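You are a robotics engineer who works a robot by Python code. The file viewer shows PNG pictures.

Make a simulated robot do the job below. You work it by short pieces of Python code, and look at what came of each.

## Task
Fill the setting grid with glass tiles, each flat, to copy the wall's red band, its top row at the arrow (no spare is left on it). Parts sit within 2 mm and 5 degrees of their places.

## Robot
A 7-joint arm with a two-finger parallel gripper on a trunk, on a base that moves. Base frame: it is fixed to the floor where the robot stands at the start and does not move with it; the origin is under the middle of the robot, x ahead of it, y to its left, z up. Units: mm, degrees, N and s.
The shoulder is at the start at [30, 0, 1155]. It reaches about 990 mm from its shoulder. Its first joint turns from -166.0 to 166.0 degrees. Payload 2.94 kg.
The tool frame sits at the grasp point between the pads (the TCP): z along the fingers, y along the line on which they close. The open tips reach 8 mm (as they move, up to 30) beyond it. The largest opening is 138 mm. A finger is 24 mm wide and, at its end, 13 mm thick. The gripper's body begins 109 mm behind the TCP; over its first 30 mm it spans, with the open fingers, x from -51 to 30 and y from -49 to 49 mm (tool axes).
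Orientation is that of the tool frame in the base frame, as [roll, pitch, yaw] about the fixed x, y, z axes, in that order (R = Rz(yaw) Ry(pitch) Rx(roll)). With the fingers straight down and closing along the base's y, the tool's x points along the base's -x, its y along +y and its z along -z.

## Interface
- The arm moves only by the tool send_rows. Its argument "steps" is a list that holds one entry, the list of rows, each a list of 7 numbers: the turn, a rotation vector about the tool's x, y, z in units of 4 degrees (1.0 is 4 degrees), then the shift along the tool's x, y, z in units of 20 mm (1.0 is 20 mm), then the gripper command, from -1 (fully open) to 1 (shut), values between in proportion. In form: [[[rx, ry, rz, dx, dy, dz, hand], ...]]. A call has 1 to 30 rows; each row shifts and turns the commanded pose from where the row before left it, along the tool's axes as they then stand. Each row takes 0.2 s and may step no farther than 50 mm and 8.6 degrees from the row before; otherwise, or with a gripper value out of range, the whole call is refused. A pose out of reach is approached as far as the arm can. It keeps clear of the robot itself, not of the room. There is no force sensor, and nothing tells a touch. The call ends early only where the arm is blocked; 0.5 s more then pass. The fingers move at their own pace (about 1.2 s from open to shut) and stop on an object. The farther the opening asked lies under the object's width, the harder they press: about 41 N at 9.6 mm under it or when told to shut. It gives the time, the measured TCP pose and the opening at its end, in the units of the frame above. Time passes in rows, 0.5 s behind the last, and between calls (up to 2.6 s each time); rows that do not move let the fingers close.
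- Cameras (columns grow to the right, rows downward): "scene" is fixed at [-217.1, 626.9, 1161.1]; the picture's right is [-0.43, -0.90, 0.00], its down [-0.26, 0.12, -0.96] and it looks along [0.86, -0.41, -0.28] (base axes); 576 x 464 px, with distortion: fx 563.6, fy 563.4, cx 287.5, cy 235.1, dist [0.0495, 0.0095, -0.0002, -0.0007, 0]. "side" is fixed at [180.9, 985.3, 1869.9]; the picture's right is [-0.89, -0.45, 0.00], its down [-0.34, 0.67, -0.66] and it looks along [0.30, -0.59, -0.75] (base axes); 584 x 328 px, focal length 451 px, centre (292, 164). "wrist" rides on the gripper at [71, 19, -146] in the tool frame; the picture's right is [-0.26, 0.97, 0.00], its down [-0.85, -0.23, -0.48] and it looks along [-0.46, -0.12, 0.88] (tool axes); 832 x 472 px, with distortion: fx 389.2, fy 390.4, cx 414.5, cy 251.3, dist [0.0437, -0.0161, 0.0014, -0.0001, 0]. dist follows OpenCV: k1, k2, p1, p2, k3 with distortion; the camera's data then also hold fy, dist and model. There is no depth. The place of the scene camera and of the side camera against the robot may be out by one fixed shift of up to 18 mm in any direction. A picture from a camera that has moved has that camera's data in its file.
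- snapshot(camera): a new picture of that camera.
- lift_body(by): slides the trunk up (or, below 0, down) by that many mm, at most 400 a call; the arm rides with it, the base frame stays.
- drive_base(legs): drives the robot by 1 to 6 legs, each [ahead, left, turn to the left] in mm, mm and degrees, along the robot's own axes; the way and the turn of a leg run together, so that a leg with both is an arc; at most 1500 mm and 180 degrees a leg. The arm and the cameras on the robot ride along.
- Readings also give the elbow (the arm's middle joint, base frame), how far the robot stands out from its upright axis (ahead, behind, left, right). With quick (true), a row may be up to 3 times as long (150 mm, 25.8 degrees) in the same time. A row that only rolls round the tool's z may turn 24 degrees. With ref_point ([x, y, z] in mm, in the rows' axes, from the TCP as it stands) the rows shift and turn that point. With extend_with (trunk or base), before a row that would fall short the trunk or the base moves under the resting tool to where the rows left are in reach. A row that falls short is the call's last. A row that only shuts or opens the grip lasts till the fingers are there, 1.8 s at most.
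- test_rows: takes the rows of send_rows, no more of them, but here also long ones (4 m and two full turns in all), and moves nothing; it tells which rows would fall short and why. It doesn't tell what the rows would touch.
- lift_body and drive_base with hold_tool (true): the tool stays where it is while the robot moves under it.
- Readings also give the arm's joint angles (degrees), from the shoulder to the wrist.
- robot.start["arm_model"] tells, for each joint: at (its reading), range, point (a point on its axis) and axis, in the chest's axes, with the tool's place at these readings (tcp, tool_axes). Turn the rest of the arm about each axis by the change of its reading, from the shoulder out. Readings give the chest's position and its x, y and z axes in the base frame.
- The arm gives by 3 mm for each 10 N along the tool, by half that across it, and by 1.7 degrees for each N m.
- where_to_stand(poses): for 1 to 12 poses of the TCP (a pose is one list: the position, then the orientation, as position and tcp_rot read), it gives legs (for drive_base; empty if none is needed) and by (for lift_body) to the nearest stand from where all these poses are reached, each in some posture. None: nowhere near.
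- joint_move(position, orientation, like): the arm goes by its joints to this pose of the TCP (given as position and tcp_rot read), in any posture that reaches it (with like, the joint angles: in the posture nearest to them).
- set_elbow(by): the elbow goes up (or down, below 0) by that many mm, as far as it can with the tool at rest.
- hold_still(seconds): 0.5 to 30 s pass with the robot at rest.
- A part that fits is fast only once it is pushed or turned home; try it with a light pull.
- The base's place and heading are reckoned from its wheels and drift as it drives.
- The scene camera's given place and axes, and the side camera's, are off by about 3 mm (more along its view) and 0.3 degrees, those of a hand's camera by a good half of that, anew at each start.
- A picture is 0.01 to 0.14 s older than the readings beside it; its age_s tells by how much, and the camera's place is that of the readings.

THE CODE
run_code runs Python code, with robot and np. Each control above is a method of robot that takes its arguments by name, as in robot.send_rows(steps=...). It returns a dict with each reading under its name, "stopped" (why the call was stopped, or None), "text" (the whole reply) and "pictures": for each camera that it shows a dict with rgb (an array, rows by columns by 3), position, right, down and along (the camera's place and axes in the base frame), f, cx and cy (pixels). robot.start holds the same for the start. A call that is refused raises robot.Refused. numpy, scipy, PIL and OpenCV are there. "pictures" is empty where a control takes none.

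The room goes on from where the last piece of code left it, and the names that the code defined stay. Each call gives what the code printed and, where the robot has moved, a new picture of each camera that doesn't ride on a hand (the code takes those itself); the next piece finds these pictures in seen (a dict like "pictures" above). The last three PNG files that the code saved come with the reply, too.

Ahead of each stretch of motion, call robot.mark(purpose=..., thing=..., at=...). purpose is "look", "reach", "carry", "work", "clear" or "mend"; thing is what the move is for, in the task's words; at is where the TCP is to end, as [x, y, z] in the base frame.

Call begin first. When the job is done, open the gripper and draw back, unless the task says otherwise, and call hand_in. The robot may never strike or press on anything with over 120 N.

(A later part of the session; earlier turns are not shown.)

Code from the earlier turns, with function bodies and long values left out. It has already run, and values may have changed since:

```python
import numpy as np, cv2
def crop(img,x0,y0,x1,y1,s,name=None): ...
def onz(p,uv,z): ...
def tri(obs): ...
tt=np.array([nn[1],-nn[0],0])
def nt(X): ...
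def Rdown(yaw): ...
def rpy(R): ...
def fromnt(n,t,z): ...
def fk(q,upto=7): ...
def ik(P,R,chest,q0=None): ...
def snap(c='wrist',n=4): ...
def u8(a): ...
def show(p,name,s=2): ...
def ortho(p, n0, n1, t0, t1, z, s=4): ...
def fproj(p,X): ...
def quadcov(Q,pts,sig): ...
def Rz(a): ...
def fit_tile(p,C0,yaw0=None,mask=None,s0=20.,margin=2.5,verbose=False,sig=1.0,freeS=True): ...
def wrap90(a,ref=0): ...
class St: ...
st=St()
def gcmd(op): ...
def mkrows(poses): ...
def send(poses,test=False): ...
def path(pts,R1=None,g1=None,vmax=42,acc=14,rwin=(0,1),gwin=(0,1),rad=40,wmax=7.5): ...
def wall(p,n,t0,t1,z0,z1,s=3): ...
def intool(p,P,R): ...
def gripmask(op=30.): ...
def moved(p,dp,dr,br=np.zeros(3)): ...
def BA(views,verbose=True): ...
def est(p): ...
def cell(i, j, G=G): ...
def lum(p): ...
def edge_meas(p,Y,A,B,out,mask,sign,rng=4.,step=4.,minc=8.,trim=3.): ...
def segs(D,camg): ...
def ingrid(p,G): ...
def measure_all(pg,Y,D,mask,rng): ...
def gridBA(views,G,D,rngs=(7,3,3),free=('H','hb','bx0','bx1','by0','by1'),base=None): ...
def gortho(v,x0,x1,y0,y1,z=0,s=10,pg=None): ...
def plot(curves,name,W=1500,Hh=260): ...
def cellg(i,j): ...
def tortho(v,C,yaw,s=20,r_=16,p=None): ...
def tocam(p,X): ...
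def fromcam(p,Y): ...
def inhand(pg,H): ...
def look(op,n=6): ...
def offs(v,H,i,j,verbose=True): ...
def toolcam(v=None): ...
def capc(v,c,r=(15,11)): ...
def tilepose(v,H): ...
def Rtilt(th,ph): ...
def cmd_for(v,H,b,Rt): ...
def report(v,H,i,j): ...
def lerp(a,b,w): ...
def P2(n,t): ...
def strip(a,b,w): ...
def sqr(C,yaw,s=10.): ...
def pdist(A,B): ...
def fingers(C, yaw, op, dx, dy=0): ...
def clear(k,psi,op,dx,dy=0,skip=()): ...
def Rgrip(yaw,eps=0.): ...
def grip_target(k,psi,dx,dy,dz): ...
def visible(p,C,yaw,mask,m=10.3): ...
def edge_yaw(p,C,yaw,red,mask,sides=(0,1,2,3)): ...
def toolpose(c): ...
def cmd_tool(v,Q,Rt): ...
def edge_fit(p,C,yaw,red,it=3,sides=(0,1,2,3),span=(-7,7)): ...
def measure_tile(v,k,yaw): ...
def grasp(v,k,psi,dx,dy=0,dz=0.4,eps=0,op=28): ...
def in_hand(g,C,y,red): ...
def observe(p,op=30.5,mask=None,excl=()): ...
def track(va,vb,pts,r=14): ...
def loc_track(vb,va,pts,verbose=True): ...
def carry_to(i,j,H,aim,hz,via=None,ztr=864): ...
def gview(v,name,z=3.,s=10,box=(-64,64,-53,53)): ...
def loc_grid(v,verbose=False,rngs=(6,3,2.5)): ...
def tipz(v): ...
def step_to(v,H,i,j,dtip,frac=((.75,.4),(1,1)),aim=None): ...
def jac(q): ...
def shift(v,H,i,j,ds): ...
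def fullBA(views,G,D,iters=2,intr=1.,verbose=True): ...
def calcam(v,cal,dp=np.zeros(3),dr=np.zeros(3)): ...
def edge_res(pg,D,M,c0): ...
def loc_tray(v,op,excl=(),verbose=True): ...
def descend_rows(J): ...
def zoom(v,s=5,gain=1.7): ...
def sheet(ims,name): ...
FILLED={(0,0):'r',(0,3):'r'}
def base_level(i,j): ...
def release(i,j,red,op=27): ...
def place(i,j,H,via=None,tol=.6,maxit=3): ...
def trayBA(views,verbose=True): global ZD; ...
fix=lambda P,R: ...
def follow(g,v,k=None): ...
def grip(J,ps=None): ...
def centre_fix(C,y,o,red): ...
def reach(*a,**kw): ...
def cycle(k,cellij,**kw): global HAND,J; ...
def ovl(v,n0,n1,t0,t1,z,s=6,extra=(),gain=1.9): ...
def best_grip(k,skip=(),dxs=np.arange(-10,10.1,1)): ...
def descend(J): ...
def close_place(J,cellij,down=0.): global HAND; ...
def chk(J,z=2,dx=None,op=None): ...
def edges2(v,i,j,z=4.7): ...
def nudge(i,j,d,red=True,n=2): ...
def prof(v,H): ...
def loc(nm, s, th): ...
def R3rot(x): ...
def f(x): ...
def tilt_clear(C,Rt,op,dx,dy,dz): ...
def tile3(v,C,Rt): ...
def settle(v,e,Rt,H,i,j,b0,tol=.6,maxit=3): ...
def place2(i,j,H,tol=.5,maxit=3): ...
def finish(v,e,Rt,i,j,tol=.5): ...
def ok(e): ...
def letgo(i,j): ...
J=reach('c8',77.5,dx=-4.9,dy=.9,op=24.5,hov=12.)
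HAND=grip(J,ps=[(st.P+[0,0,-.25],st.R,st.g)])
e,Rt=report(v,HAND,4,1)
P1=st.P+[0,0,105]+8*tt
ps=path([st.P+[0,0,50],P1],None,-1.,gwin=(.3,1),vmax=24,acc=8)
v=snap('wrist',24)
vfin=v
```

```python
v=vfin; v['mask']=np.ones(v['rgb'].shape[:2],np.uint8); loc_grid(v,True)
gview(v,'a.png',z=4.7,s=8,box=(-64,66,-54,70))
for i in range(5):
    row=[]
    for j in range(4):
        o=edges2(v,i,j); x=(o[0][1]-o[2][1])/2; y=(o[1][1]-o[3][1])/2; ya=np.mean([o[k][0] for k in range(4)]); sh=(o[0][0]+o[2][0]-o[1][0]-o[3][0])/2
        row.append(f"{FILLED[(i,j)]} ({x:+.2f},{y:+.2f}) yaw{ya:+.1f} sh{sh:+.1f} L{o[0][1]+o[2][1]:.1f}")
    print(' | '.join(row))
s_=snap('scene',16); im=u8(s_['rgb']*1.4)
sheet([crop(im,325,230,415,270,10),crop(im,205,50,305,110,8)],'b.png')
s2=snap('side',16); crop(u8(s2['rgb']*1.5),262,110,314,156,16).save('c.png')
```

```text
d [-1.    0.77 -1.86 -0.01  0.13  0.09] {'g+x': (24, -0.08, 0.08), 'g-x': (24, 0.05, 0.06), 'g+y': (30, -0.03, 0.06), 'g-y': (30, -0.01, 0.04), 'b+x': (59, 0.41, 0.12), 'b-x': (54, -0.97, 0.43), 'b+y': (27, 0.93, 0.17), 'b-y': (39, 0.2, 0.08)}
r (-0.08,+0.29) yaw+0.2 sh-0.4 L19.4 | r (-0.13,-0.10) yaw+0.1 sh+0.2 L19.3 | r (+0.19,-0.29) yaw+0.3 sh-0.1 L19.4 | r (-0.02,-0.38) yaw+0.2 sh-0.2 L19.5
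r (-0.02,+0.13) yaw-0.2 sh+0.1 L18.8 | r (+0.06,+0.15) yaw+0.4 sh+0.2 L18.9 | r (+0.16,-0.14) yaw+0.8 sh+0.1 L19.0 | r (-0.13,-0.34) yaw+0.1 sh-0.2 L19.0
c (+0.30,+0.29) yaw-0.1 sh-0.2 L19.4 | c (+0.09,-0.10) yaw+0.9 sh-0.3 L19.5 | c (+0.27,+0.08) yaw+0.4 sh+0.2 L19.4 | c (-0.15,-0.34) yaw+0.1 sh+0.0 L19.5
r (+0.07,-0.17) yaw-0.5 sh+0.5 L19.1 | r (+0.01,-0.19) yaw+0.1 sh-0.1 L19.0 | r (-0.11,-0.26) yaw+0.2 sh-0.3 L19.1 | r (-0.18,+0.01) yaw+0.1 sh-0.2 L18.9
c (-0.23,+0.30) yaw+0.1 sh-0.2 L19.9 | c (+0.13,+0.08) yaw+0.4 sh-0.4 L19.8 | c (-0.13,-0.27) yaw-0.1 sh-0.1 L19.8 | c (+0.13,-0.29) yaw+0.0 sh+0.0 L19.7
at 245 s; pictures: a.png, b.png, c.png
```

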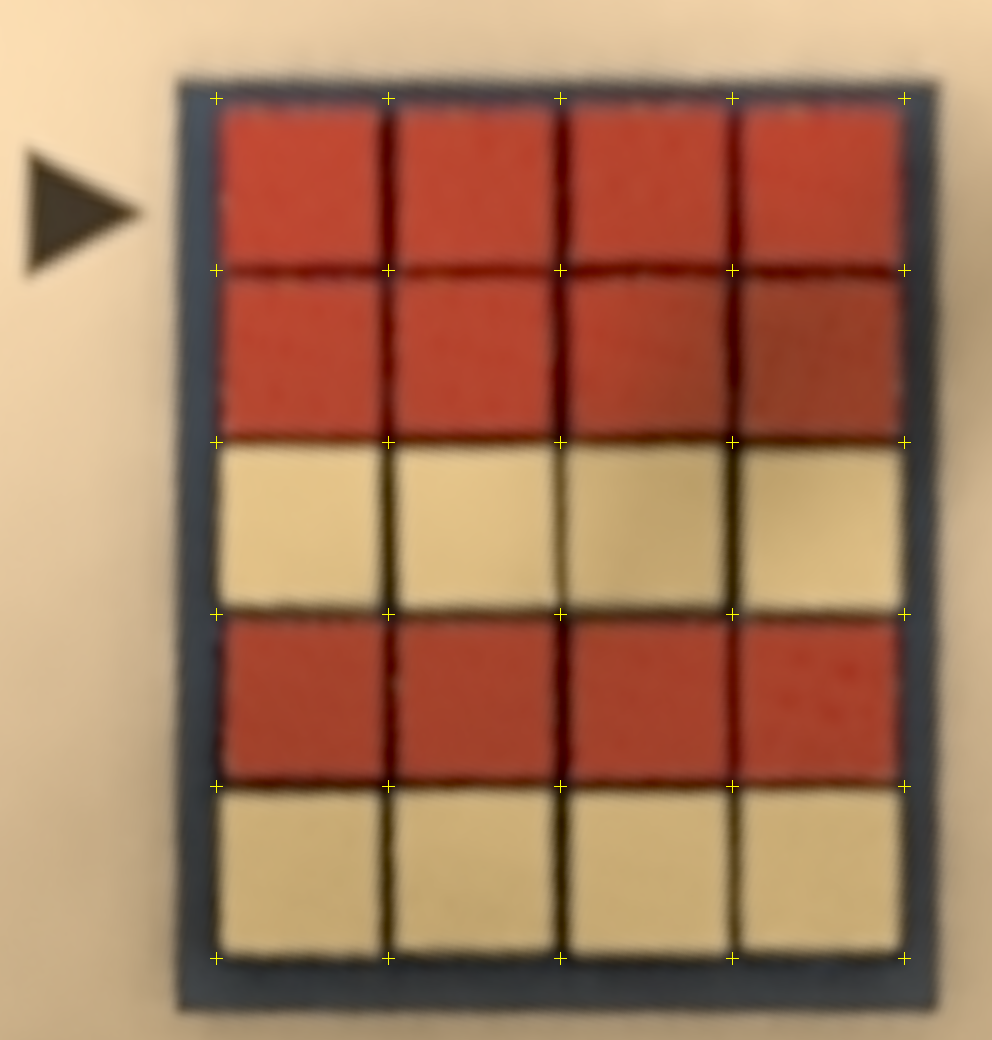

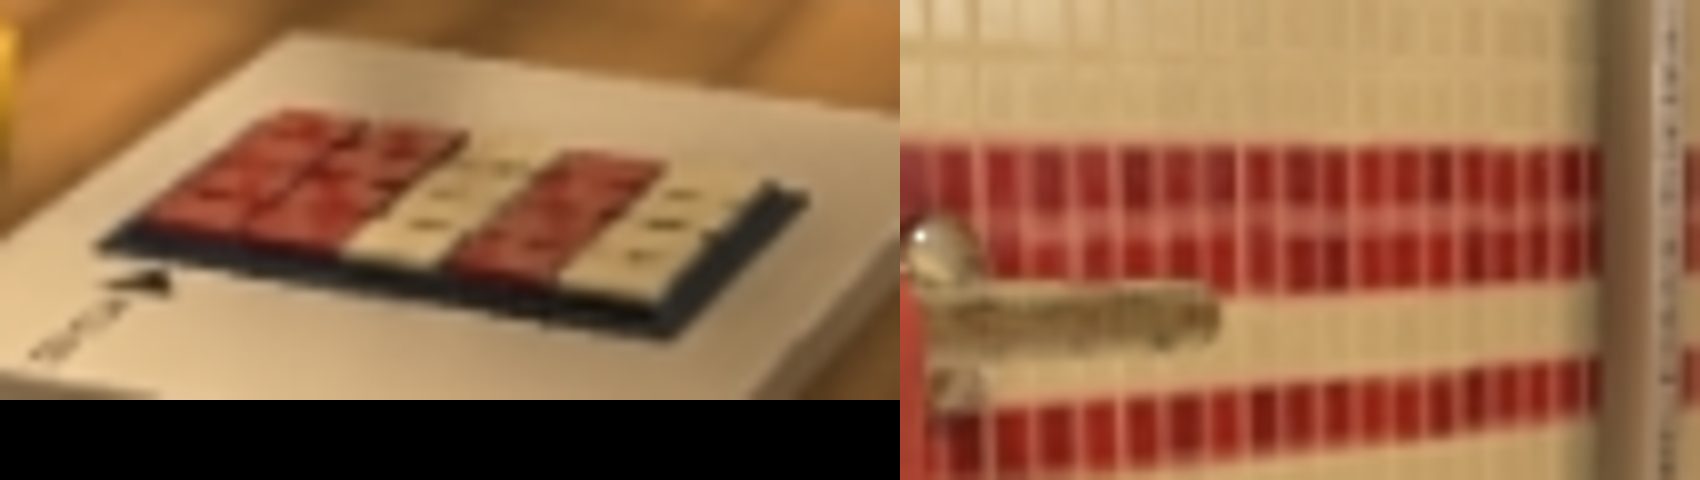

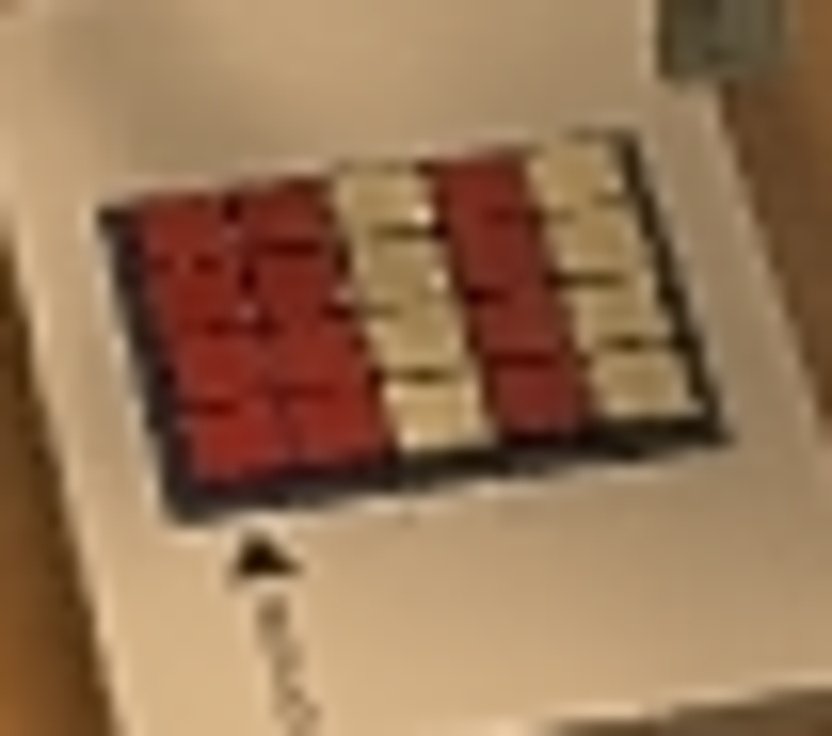

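Request:
hand_in()

```text
Handed in.
```

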